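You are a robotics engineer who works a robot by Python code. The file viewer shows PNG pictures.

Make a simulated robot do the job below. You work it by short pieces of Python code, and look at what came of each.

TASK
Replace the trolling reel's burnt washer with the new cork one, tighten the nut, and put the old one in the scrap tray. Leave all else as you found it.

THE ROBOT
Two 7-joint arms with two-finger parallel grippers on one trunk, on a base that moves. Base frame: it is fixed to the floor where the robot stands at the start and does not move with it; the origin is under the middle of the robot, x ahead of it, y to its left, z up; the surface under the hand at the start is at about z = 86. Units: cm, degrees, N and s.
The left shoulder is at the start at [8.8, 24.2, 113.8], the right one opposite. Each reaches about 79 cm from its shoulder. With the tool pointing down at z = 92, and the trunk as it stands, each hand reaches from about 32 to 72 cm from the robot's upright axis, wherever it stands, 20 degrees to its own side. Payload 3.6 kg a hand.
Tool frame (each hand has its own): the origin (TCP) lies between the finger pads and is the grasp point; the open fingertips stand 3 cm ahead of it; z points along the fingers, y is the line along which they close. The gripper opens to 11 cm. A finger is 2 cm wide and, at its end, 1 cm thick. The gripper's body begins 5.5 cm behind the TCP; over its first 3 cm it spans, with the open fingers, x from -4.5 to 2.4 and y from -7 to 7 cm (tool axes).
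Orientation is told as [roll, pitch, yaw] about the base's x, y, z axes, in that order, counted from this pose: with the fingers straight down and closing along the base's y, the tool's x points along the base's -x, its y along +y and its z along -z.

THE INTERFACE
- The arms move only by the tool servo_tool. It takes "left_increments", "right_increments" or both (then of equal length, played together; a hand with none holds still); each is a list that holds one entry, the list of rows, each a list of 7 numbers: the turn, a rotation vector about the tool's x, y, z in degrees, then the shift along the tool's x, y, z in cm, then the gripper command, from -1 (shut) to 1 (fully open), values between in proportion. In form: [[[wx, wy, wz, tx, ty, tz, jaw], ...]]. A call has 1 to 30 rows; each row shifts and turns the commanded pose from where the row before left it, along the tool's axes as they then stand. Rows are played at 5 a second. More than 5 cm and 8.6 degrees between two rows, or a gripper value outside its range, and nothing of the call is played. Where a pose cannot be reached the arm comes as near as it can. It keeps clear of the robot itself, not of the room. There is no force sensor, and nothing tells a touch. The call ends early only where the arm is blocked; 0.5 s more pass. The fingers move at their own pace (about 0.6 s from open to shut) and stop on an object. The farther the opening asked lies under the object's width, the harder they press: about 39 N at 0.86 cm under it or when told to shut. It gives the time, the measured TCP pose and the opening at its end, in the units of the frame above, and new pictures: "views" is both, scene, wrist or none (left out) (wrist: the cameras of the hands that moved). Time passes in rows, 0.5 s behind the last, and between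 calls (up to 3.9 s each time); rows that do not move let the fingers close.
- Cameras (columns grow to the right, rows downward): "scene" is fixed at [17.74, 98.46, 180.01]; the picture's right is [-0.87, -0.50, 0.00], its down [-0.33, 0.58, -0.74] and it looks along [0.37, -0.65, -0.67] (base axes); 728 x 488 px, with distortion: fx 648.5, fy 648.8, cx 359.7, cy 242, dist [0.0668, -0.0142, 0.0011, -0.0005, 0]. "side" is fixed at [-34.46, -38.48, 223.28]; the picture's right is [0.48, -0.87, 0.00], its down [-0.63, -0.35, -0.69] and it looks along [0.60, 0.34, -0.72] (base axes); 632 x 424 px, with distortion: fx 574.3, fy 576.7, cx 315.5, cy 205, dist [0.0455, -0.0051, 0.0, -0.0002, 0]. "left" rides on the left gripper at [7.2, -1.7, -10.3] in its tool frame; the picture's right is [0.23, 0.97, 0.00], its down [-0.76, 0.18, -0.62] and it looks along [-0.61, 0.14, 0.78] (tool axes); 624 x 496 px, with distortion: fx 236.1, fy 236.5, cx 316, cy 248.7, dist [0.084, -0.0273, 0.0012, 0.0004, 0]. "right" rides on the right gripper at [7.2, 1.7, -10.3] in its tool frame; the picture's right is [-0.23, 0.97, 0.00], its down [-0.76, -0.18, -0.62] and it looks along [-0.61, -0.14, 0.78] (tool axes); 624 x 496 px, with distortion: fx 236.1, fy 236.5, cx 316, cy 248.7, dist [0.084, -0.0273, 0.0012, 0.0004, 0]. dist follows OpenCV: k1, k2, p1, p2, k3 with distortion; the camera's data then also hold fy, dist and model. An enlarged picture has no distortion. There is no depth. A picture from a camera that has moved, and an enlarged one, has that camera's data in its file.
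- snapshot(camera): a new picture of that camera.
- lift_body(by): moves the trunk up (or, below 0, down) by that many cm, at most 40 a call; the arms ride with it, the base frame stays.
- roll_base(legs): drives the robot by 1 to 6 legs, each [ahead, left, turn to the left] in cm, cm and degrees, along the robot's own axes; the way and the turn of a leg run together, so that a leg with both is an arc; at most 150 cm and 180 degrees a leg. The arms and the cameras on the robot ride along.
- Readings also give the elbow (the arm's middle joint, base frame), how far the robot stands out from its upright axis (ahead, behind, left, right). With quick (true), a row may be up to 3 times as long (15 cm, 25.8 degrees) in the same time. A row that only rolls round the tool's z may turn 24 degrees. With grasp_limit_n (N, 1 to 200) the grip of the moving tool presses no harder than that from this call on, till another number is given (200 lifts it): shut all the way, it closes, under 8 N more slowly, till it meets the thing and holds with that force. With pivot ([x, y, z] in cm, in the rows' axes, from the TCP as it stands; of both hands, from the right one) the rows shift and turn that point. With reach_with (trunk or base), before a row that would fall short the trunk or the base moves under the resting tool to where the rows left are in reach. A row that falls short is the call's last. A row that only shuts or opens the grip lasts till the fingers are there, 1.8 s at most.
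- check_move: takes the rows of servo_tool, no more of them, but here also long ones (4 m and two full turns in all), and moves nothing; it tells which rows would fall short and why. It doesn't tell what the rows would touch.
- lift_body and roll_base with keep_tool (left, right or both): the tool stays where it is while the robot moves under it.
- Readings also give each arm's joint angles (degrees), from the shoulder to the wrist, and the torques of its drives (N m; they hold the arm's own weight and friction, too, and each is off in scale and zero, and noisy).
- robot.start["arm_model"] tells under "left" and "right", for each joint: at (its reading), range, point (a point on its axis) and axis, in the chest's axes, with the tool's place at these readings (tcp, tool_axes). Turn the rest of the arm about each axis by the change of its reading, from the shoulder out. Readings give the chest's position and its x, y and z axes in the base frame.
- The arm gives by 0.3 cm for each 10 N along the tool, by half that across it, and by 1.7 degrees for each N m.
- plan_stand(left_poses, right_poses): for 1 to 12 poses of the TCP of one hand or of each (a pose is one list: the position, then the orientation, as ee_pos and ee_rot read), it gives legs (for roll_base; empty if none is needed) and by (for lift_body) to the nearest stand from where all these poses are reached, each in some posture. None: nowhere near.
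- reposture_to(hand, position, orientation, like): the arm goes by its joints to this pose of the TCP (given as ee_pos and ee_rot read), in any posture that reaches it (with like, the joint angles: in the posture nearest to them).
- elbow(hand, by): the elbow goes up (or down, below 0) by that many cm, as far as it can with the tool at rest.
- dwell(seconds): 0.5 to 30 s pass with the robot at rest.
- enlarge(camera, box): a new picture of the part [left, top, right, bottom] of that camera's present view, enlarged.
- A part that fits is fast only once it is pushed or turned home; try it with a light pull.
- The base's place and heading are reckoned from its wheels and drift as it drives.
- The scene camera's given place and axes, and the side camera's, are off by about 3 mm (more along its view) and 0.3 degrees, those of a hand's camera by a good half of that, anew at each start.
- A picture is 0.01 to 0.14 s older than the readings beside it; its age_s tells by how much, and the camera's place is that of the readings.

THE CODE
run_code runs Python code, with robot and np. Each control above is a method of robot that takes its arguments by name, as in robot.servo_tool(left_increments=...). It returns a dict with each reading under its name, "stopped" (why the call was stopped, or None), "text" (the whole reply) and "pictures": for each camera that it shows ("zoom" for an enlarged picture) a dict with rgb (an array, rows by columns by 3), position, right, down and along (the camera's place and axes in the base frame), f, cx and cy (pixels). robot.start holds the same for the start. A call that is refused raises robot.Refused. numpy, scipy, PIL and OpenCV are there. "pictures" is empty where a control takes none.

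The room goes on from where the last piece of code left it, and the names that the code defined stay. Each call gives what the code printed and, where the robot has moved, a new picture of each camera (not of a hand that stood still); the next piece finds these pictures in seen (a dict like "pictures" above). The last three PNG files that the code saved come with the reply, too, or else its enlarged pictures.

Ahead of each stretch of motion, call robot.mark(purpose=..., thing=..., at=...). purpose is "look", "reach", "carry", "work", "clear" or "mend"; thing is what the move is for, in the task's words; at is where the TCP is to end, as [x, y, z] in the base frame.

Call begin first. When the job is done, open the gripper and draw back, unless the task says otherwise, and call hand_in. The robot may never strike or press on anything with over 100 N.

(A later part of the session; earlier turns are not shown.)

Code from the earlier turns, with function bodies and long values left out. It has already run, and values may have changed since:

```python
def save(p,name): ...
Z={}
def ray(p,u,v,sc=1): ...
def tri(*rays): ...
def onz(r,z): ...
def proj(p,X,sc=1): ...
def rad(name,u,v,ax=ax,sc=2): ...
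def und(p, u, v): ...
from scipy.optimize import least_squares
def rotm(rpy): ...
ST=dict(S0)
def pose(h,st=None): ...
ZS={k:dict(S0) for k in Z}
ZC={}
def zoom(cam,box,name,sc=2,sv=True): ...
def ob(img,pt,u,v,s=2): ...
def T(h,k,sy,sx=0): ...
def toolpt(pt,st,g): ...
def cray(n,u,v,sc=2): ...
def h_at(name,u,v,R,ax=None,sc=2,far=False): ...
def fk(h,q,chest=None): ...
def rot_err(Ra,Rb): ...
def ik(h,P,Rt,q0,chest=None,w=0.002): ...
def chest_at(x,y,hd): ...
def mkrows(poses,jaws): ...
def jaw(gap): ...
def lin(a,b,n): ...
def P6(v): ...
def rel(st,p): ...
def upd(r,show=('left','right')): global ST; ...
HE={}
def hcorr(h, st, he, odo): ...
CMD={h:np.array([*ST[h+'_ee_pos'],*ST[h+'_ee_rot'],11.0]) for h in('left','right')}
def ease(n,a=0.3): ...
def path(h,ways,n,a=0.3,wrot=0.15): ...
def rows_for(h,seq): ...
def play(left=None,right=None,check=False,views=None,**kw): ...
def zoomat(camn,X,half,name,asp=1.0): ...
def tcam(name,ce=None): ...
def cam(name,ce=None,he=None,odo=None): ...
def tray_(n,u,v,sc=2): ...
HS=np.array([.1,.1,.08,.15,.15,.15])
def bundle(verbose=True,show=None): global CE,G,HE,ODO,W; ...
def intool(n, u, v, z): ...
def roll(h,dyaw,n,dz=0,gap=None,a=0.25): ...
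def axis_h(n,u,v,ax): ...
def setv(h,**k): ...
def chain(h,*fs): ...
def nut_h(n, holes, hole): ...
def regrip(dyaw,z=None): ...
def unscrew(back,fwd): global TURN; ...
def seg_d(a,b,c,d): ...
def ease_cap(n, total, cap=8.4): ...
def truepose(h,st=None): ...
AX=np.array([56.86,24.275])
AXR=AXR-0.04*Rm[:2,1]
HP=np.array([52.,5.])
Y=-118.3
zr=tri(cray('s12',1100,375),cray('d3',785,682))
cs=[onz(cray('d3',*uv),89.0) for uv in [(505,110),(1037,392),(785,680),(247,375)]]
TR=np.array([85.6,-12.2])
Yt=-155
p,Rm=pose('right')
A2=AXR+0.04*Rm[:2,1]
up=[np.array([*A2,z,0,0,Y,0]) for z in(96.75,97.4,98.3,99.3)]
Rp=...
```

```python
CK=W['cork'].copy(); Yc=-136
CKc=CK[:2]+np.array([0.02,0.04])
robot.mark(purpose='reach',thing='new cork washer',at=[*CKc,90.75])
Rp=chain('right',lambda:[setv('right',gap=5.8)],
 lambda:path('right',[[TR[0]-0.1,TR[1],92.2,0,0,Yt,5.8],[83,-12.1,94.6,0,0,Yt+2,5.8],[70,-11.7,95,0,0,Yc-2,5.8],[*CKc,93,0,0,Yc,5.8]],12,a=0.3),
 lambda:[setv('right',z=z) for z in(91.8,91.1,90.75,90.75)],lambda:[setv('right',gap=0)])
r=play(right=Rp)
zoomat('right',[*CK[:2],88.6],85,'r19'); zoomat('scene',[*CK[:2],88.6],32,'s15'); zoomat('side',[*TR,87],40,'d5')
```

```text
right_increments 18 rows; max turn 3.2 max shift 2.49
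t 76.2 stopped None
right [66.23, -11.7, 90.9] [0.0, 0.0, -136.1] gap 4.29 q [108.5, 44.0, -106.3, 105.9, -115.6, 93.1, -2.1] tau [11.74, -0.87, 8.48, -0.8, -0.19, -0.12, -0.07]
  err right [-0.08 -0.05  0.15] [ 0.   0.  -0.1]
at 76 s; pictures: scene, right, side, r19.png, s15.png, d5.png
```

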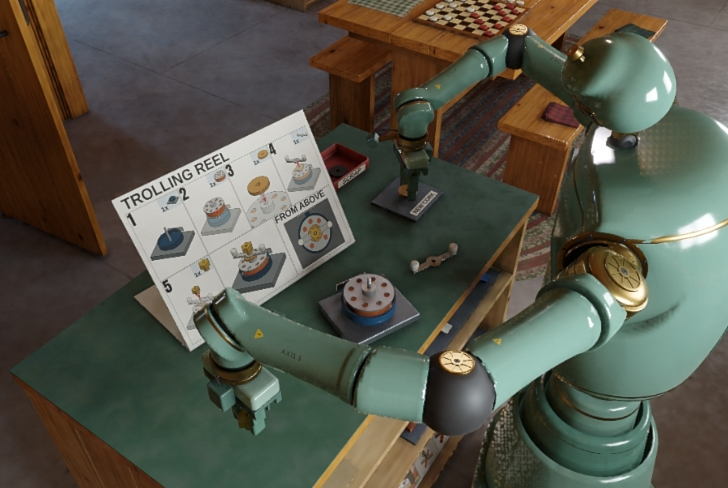

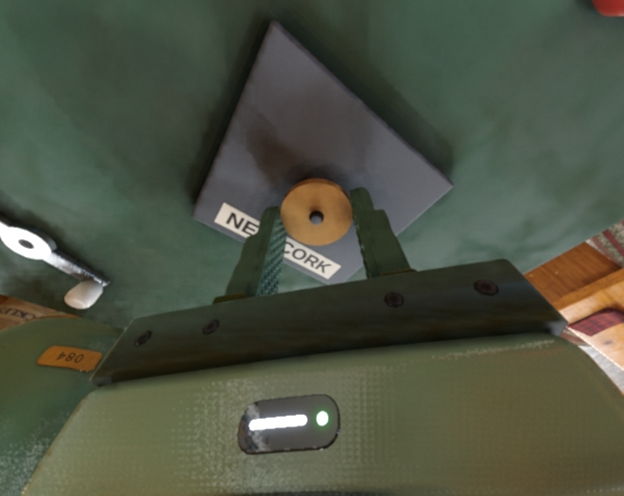

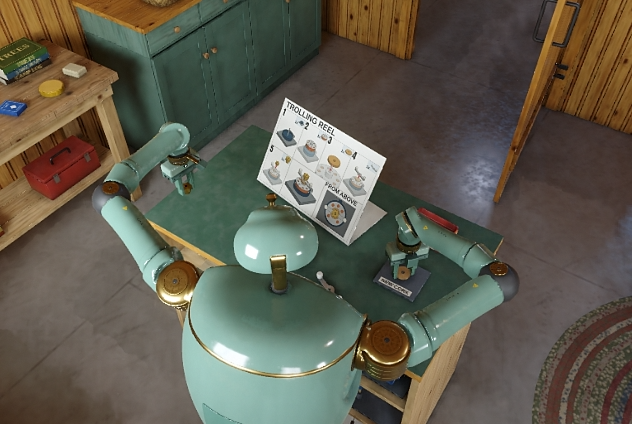

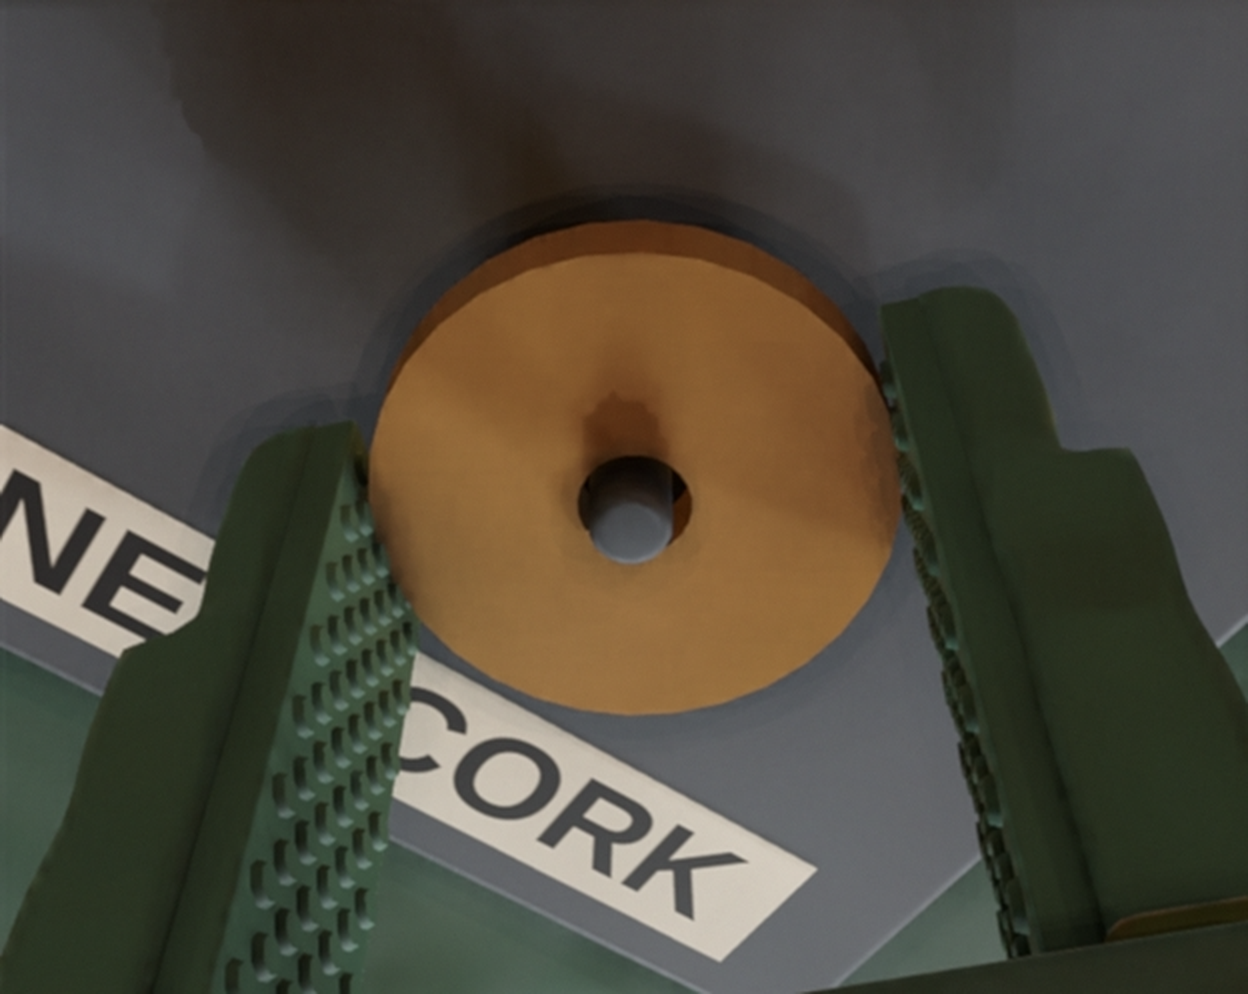

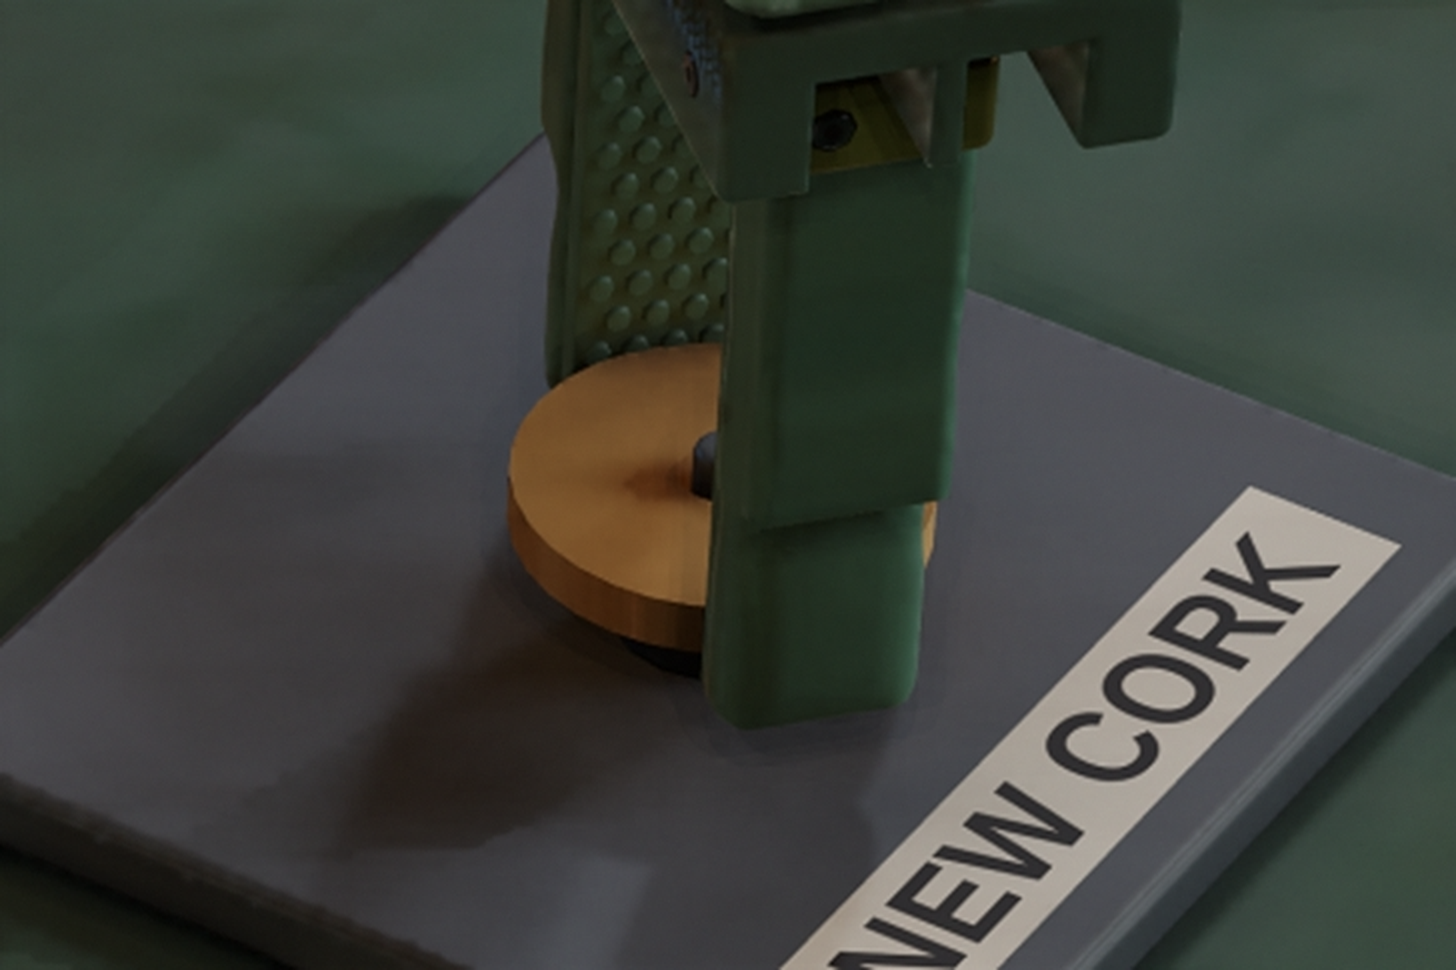

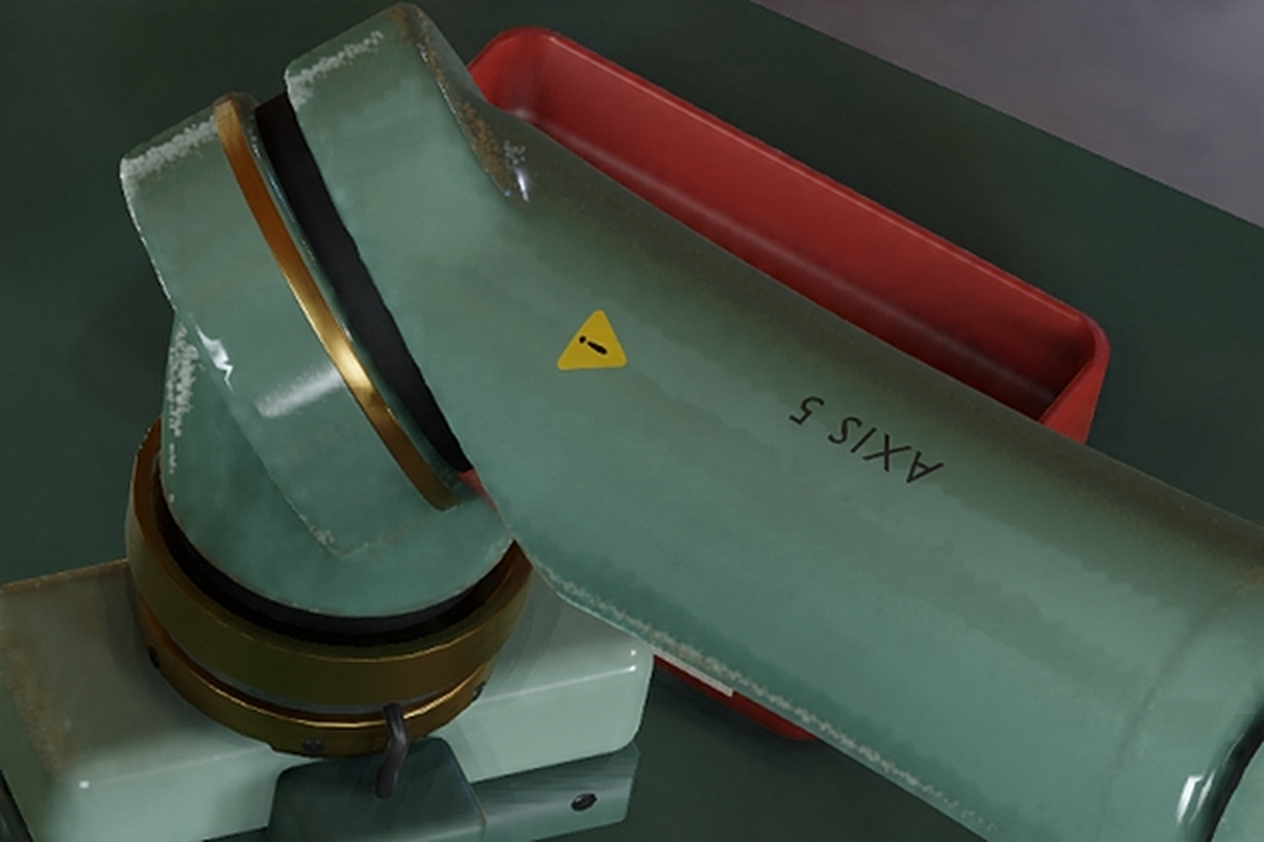

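```python
def on_tz(n,u,v,z):
    o,d=tray_(n,u,v); return o+d*(z-o[2])/d[2]
def circfit(n,pts,R,z0=2.2):
    def f(x): return [np.linalg.norm(on_tz(n,u,v,x[2])[:2]-x[:2])-R for u,v in pts]
    r=least_squares(f,[0,0,z0]); return r.x.round(3),np.abs(r.fun).max().round(3)
print('cork',circfit('r19',[(369,480),(901,485),(630,253),(636,715),(450,664),(820,664)][:4],2.2),on_tz('r19',635,505,2.2).round(3),on_tz('r19',635,505,2.3).round(3))
print('old',circfit('r17',[(397,485),(864,485),(630,280),(632,690)],2.2))
robot.mark(purpose='carry',thing='new cork washer onto the spindle',at=[*A2,96.4])
up=[setv('right',z=z) for z in(91.1,91.8,92.8)]
Rp=chain('right',lambda:up,lambda:path('right',[[CKc[0]-0.6,CKc[1]+1.2,95.5,0,0,Yc+1,0],[60,7,100.5,0,0,-127,0],[A2[0]+0.2,A2[1]-2.5,100.8,0,0,Y-0.5,0],[*A2,99.9,0,0,Y,0]],15,a=0.3),lambda:[setv('right',z=99.35)])
r=play(right=Rp)
zoomat('right',[*AX,94.8],110,'r20'); zoomat('scene',[*AX,95.5],32,'s16')
```

```text
cork (array([ 0.035, -0.012,  2.239]), np.float64(0.0)) [ 0.065 -0.005  2.2  ] [ 0.007 -0.018  2.3  ]
old (array([-0.09 , -0.014,  2.441]), np.float64(0.013))
right_increments 19 rows; max turn 2.1 max shift 3.77
t 80.5 stopped None
right [56.87, 24.5, 99.26] [-0.2, 0.0, -118.2] gap 4.29 q [114.1, -19.9, -98.0, 59.0, -105.5, 103.8, -8.2] tau [12.71, 1.97, 7.5, -2.04, -0.02, -0.03, -0.1]
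  err right [-0.02  0.16 -0.09] [0.1 0.2 0.1]
at 80 s; pictures: scene, right, side, r20.png, s16.png
```

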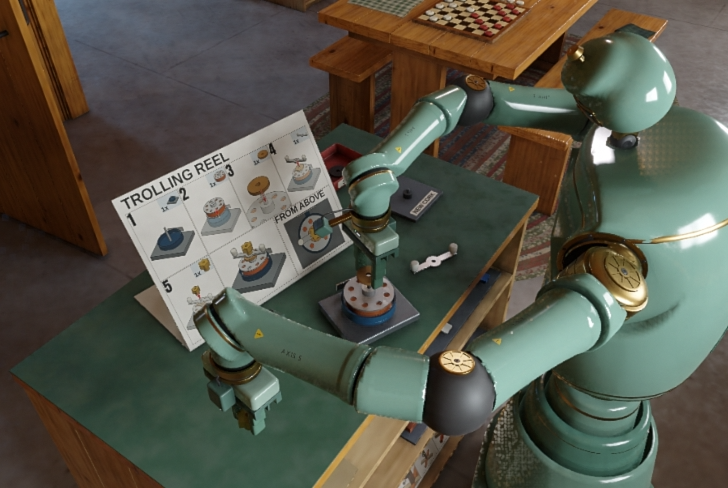

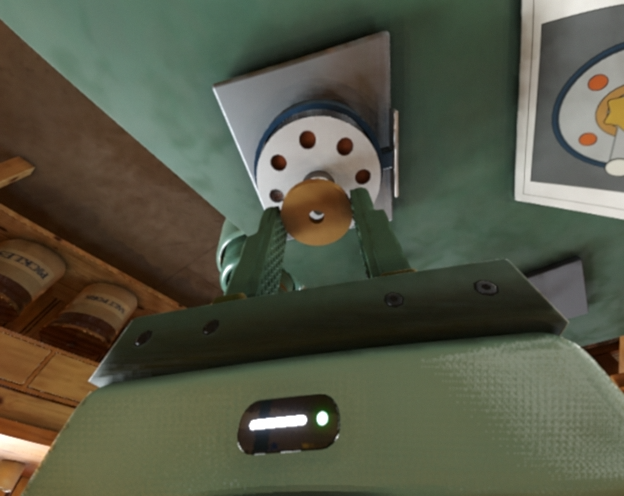

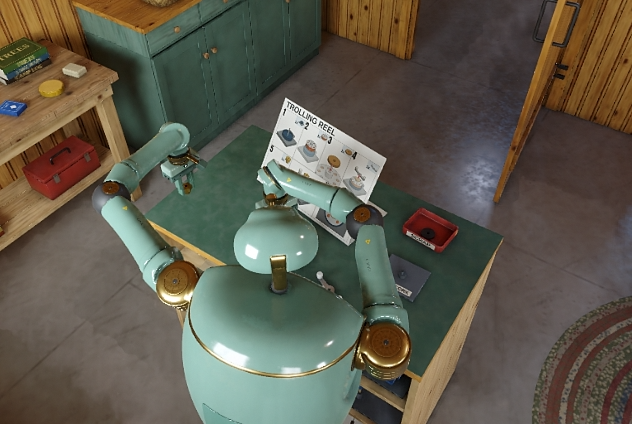

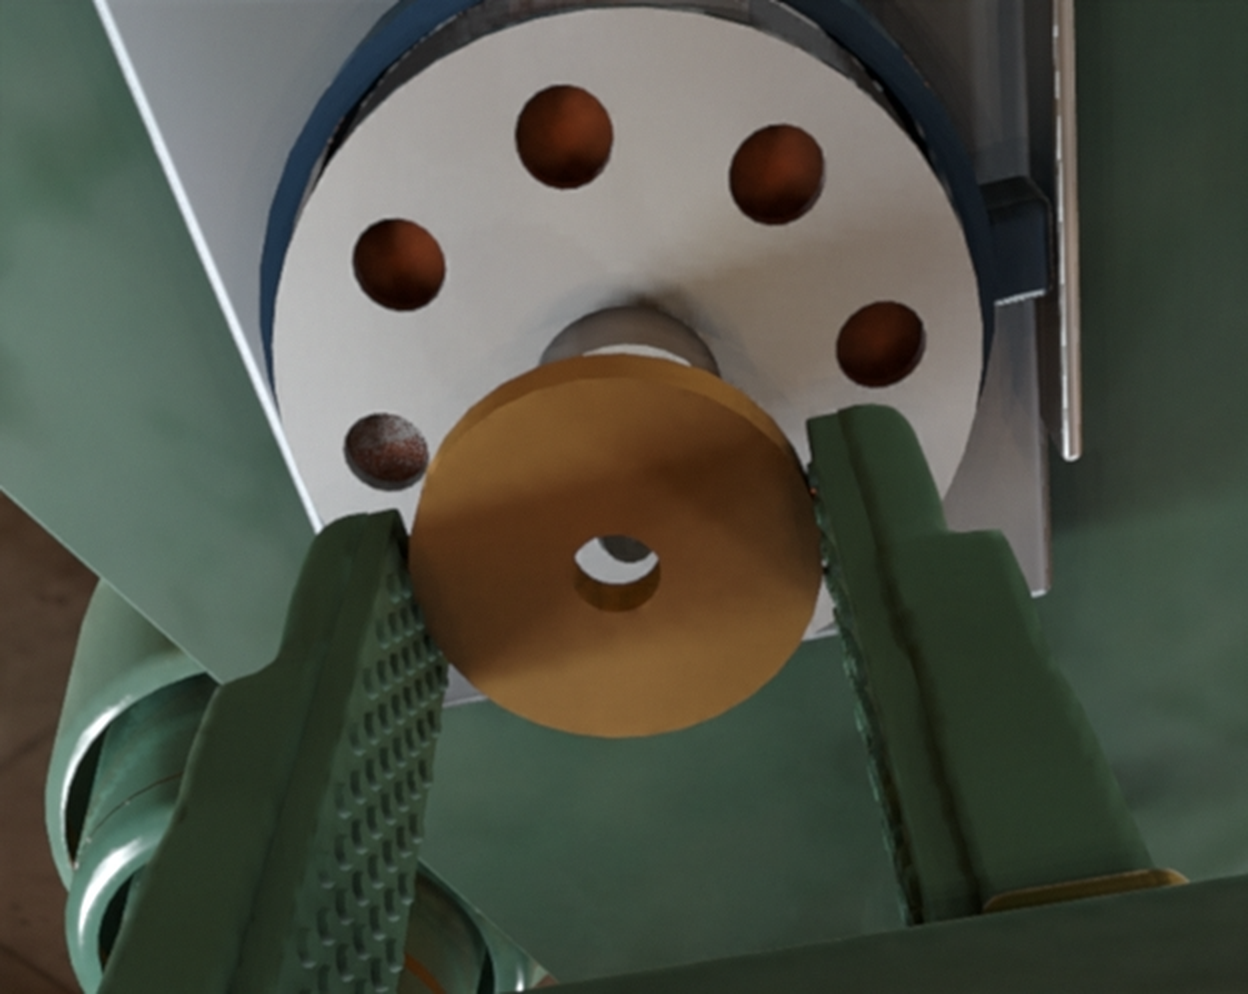

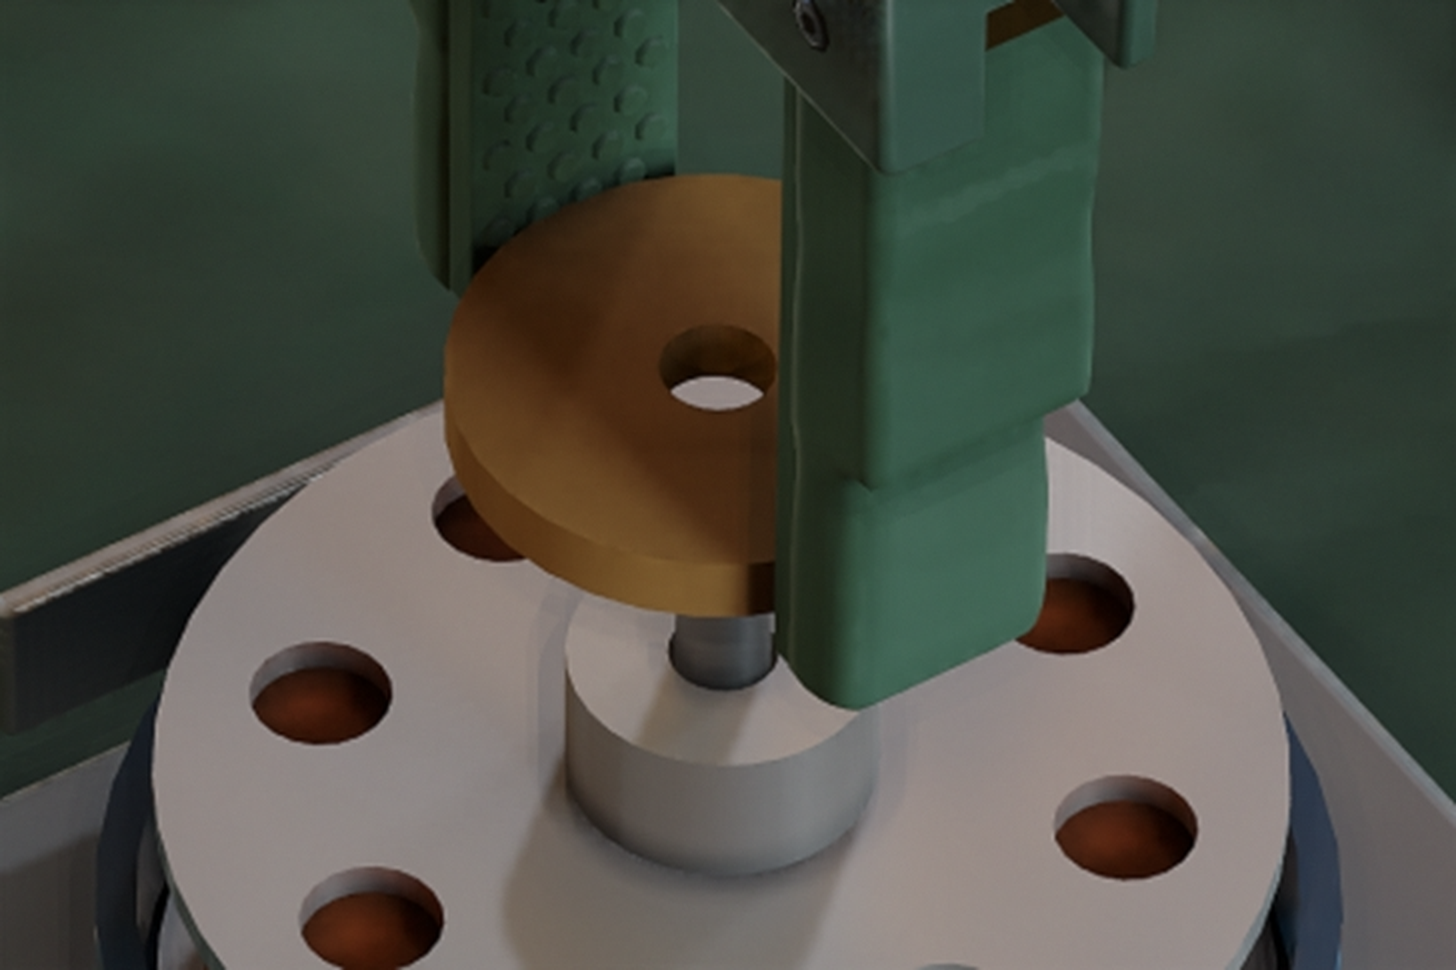

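```python
def locate(n,obs):
    # fit this state's hand-pose correction from known world points
    h=ZC[n]; key=(h,ZS[n]['clock'])
    def f(x):
        c=cam(n,he={key:x}); return np.concatenate([np.ravel([(np.array(proj(c,W[k],2))-uv)/2 for k,uv in obs.items()]),x/HS])
    r=least_squares(f,np.zeros(6)); HE[key]=r.x; print('hand corr',r.x.round(2),'max res px',np.abs(r.fun[:-6]).max().round(1)*2)
locate('r20',dict(h1=(386,451),h3=(399,264),h4=(564,136),h9=(777,174),h8=(880,344)))
X,e=tri(cray('r20',617,573),cray('s16',717,367)); print('cork hole',X,e,'spindle',W['sp'].round(2),'delta',(W['sp']-X).round(2))
p,Rm=truepose('right'); print('in tool',(Rm.T@(X-p)).round(2),'tcp',p.round(2))
print('spindle top predicted in r20',np.round(proj(cam('r20'),W['sp'],2)))
```

```text
hand corr [-0.01 -0.06 -0.03 -0.01  0.01  0.04] max res px 0.8
cork hole [56.87 24.48 96.95] [0.013, 0.013] spindle [56.87 24.28 95.94] delta [ 0.   -0.2  -1.01]
in tool [ 0.04 -0.01  2.28] tcp [56.86 24.44 99.23]
spindle top predicted in r20 [629. 537.]
at 80 s; pictures: none, as the robot has not moved
```

```python
A3=A2+np.array([0.02,-0.15])
Rp=[np.array([*A3,z,0,0,Y,0]) for z in(99.3,99.15,98.95,98.7,98.4)]
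r=play(right=Rp)
zoomat('right',[*AX,94.8],110,'r21'); zoomat('scene',[*AX,95.5],32,'s17')
```

```text
right_increments 5 rows; max turn 0.0 max shift 0.3
t 81.9 stopped None
right [56.9, 24.18, 98.38] [-0.2, -0.1, -118.2] gap 4.29 q [113.2, -19.0, -98.4, 60.5, -105.9, 102.8, -7.1] tau [13.73, 2.68, 7.6, -2.03, -0.12, -0.1, -0.04]
  err right [-0.01 -0.01 -0.02] [0.  0.2 0.1]
at 82 s; pictures: scene, right, side, r21.png, s17.png
```

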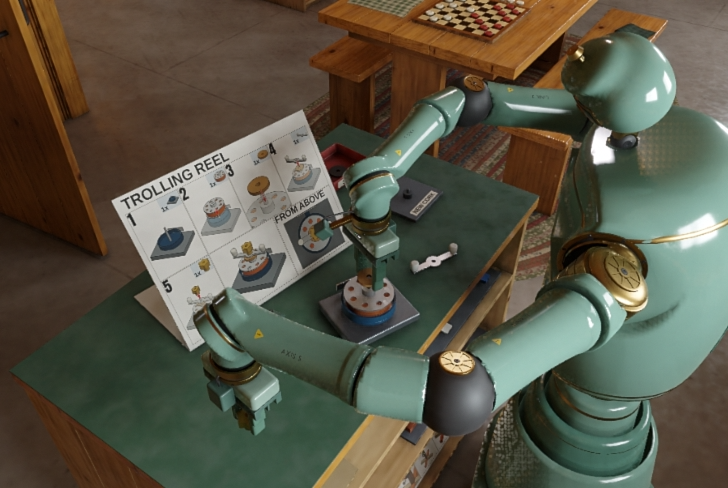

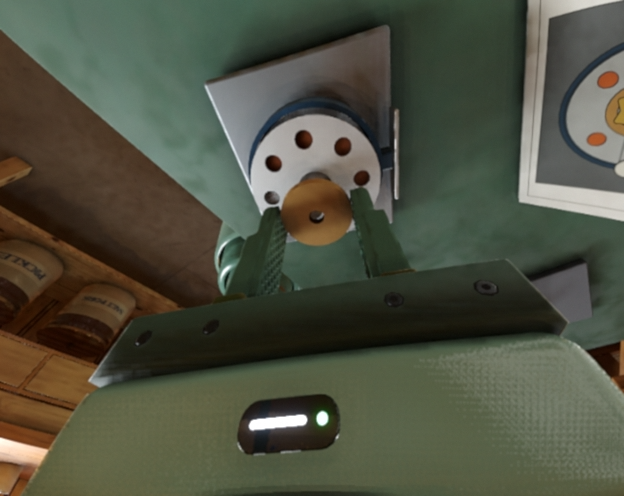

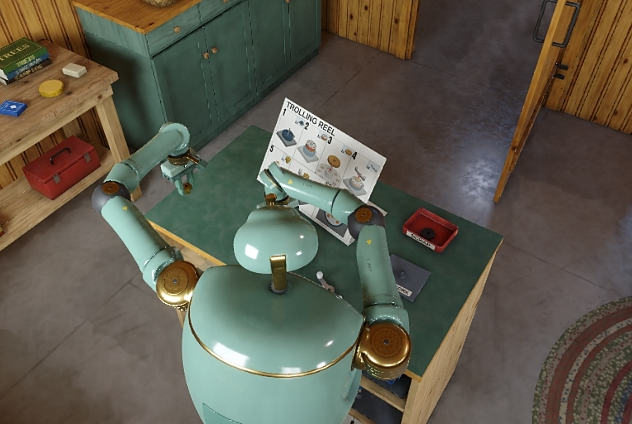

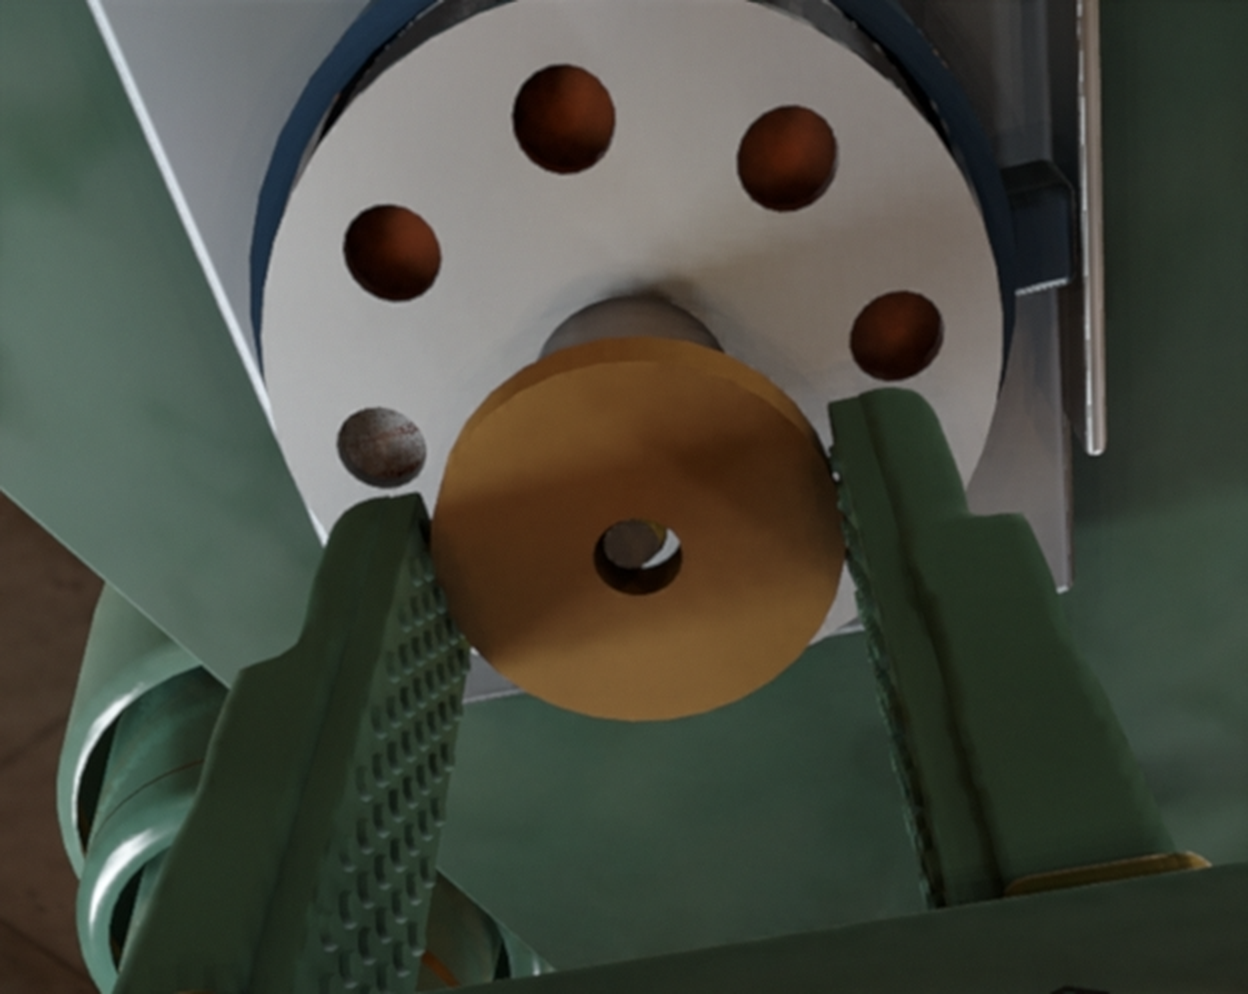

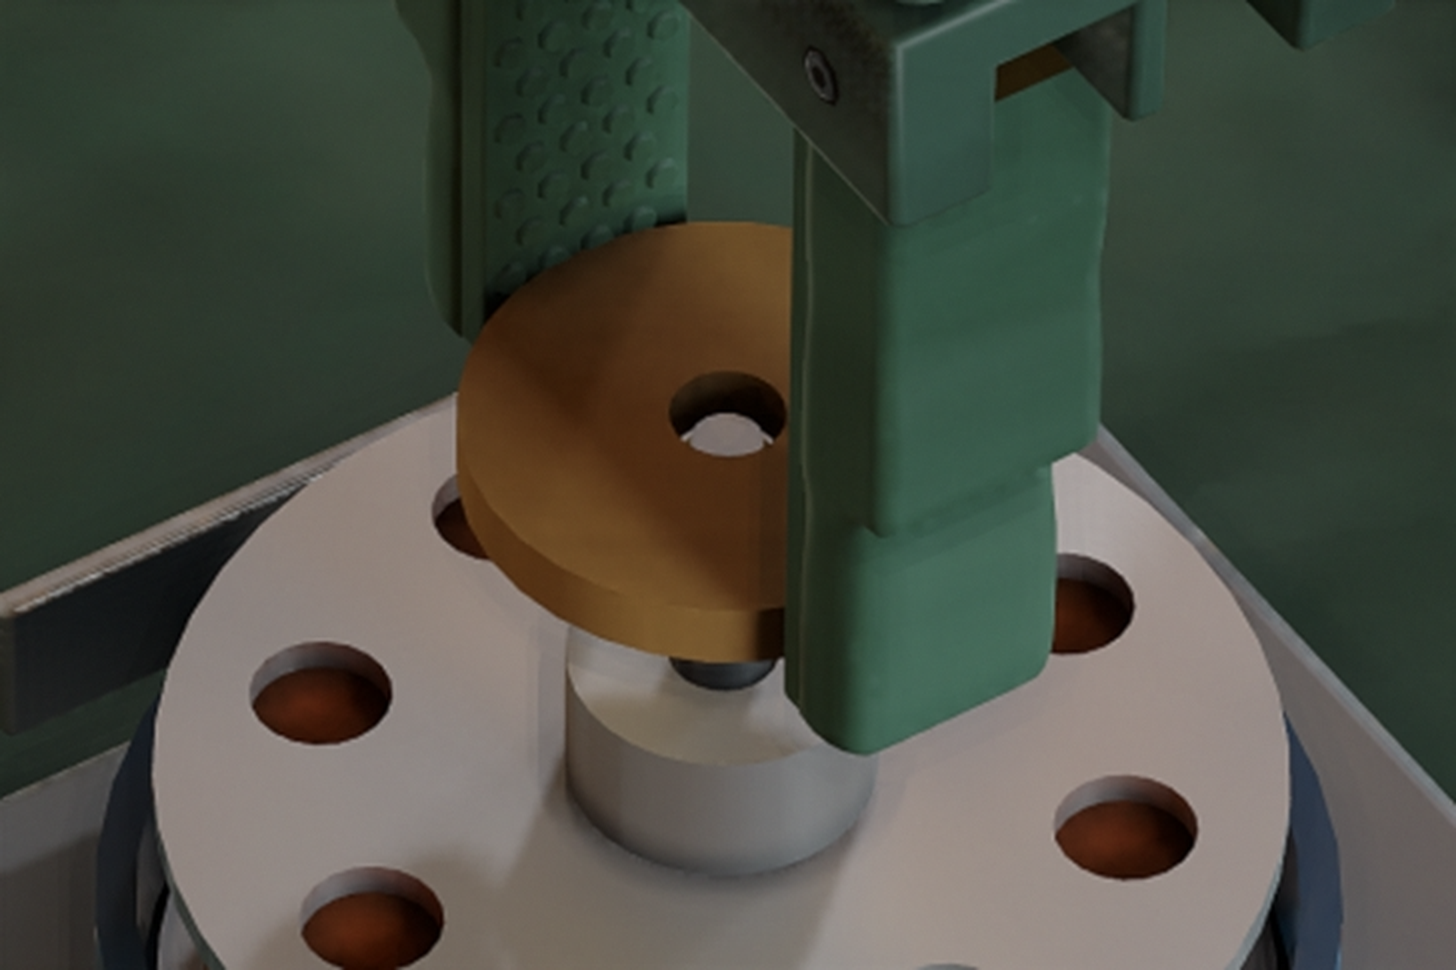

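```python
A3=A3+np.array([-0.04,0.04])
Rp=[np.array([*A3,z,0,0,Y,0]) for z in(98.15,97.75,97.3,96.9,96.55,96.33)]
r=play(right=Rp)
zoomat('right',[*AX,94.1],110,'r22'); zoomat('scene',[*AX,94.5],32,'s18')
```

```text
right_increments 6 rows; max turn 0.0 max shift 0.45
t 83.4 stopped None
right [56.89, 24.35, 96.33] [-0.2, 0.0, -118.2] gap 4.29 q [110.9, -19.2, -99.5, 60.8, -106.7, 100.7, -5.8] tau [12.09, 1.7, 7.69, -1.28, -0.16, -0.09, -0.01]
  err right [0.02 0.12 0.  ] [0.1 0.2 0.1]
at 83 s; pictures: scene, right, side, r22.png, s18.png
```

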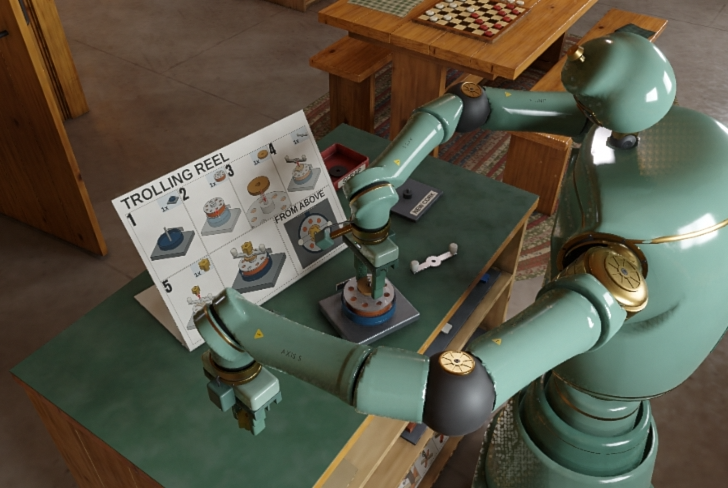

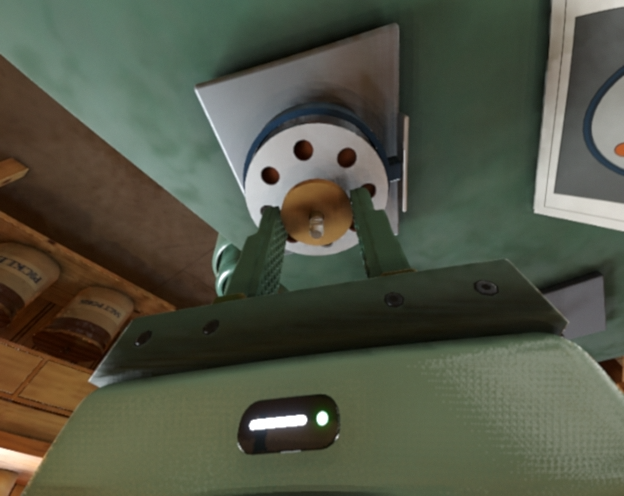

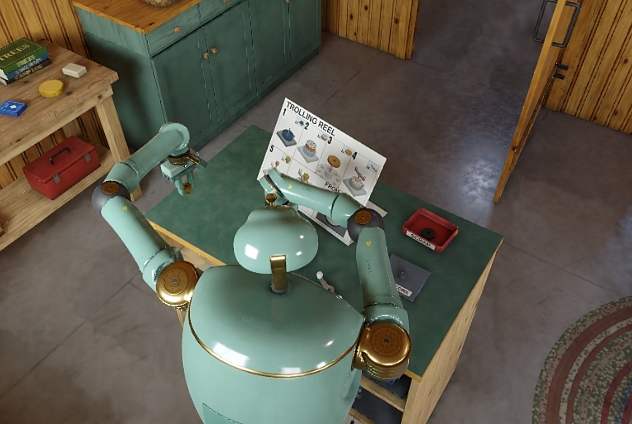

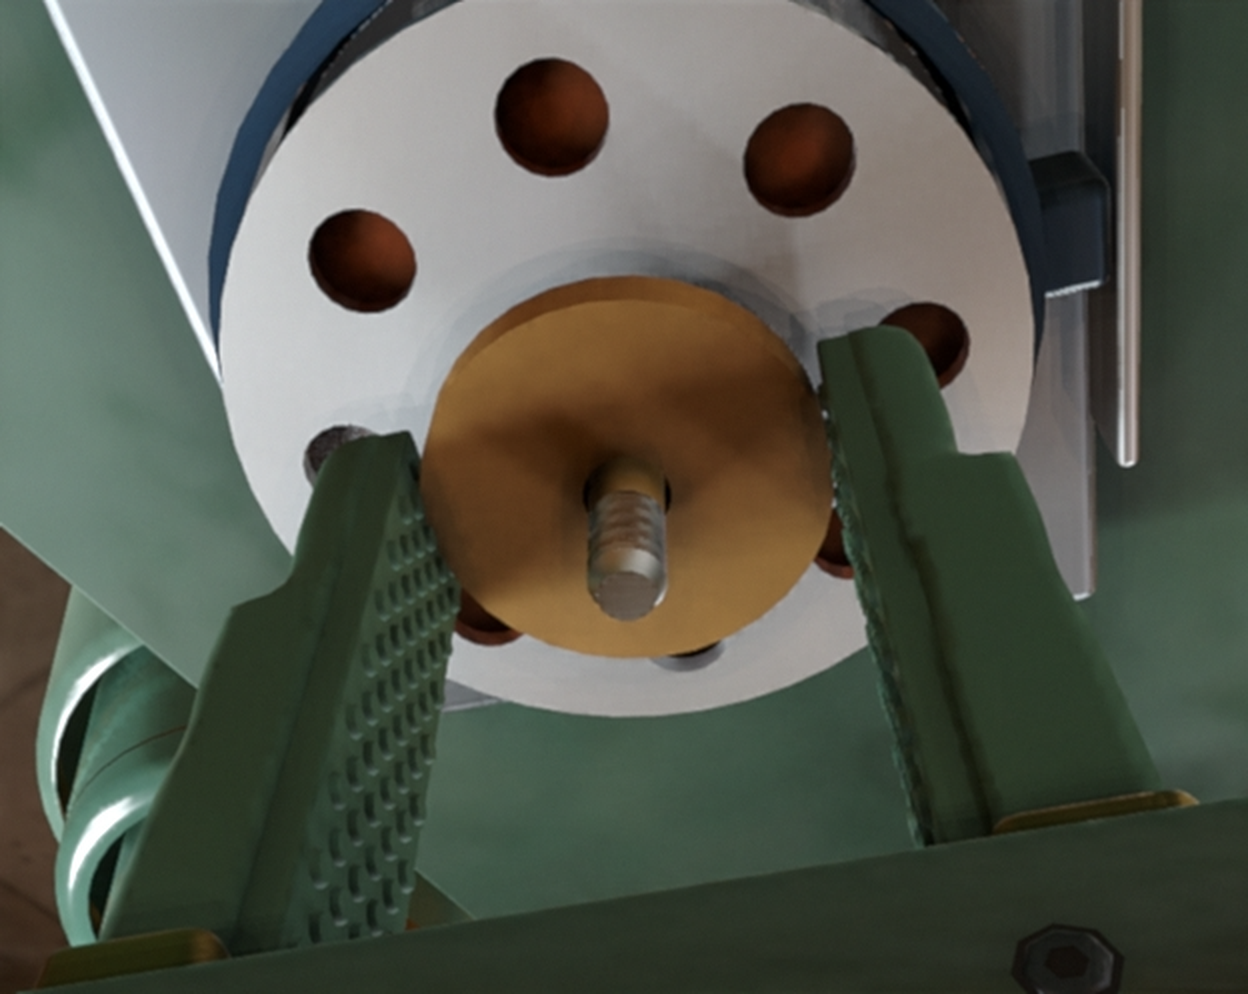

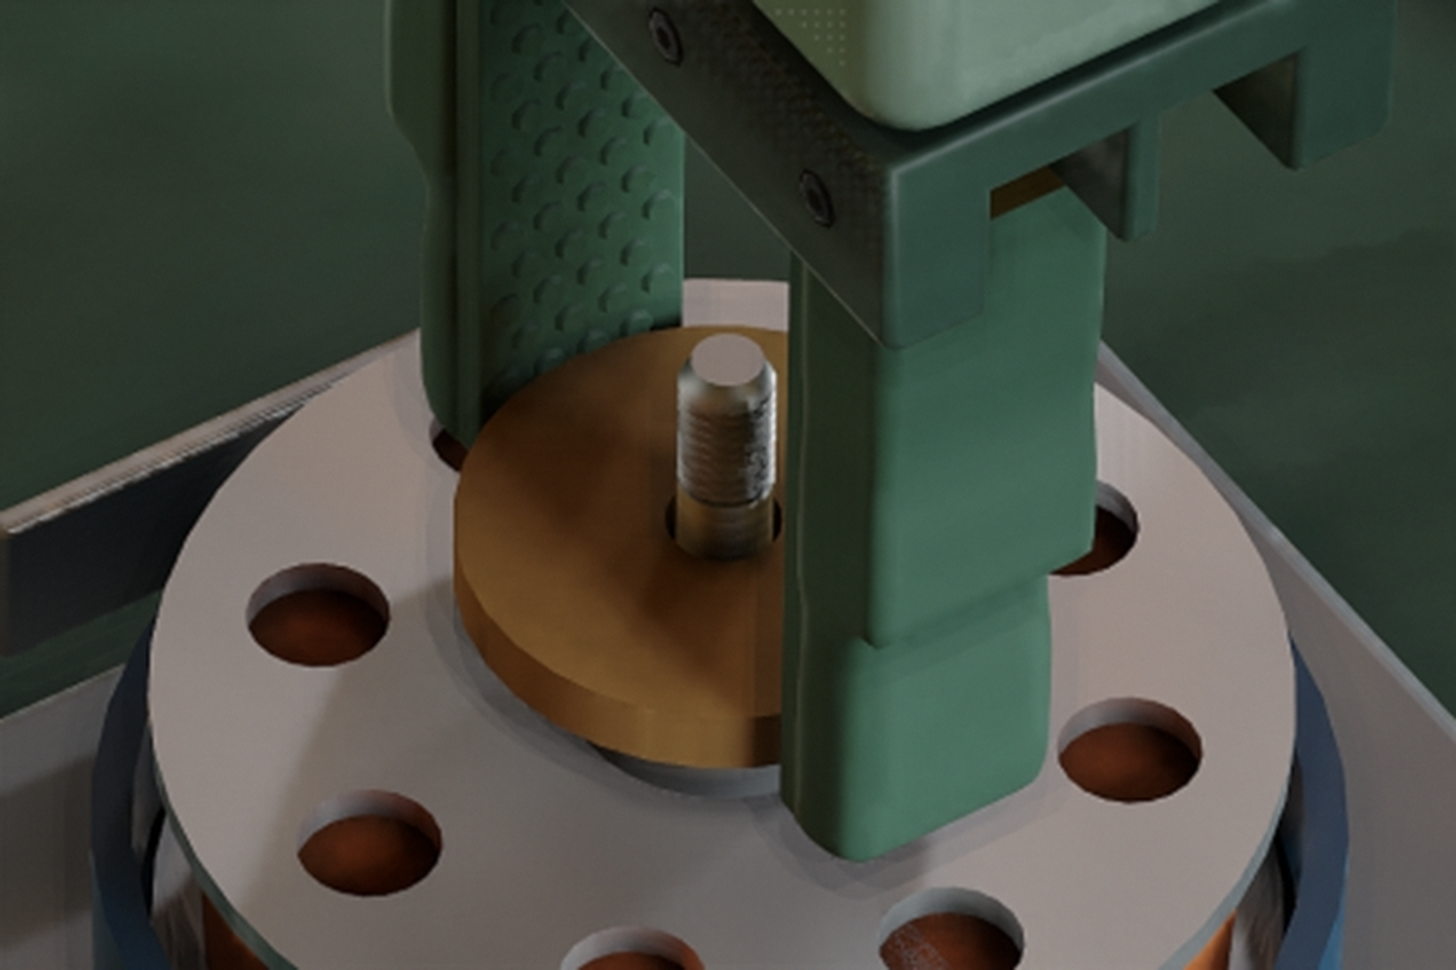

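```python
robot.mark(purpose='reach',thing='reel handle',at=[*HP,88.9])
Rp=chain('right',lambda:[setv('right',gap=5.8)],
 lambda:path('right',[[*A3,98.6,0,0,Y,5.8],[A3[0]-0.3,A3[1]-1.2,100.3,0,0,Y,5.8],[54.6,15,100,0,0,Y,5.2],[52.4,6.6,95.5,0,0,Y,4.4],[*HP,91.3,0,0,Y,4.2]],14,a=0.25),
 lambda:[setv('right',z=z) for z in(90.1,89.3,88.92,88.92)],lambda:[setv('right',gap=0)])
r=play(right=Rp,grasp_limit_n=25)
zoomat('right',[*HP,86.5],100,'r23'); zoomat('scene',[*HP,87],35,'s19'); zoomat('scene',[*AX,94],32,'s20')
```

```text
right_increments 20 rows; max turn 0.0 max shift 2.58
t 88.5 stopped None
right [51.81, 5.09, 88.95] [0.1, -0.1, -118.1] gap 2.92 q [103.6, 15.9, -103.7, 115.4, -120.8, 92.3, 19.0] tau [11.88, -0.31, 7.83, -0.46, -0.3, -0.16, -0.1]
  err right [-0.19  0.09  0.03] [-0.1 -0.   0.2]
at 89 s; pictures: scene, right, side, r23.png, s19.png, s20.png
```

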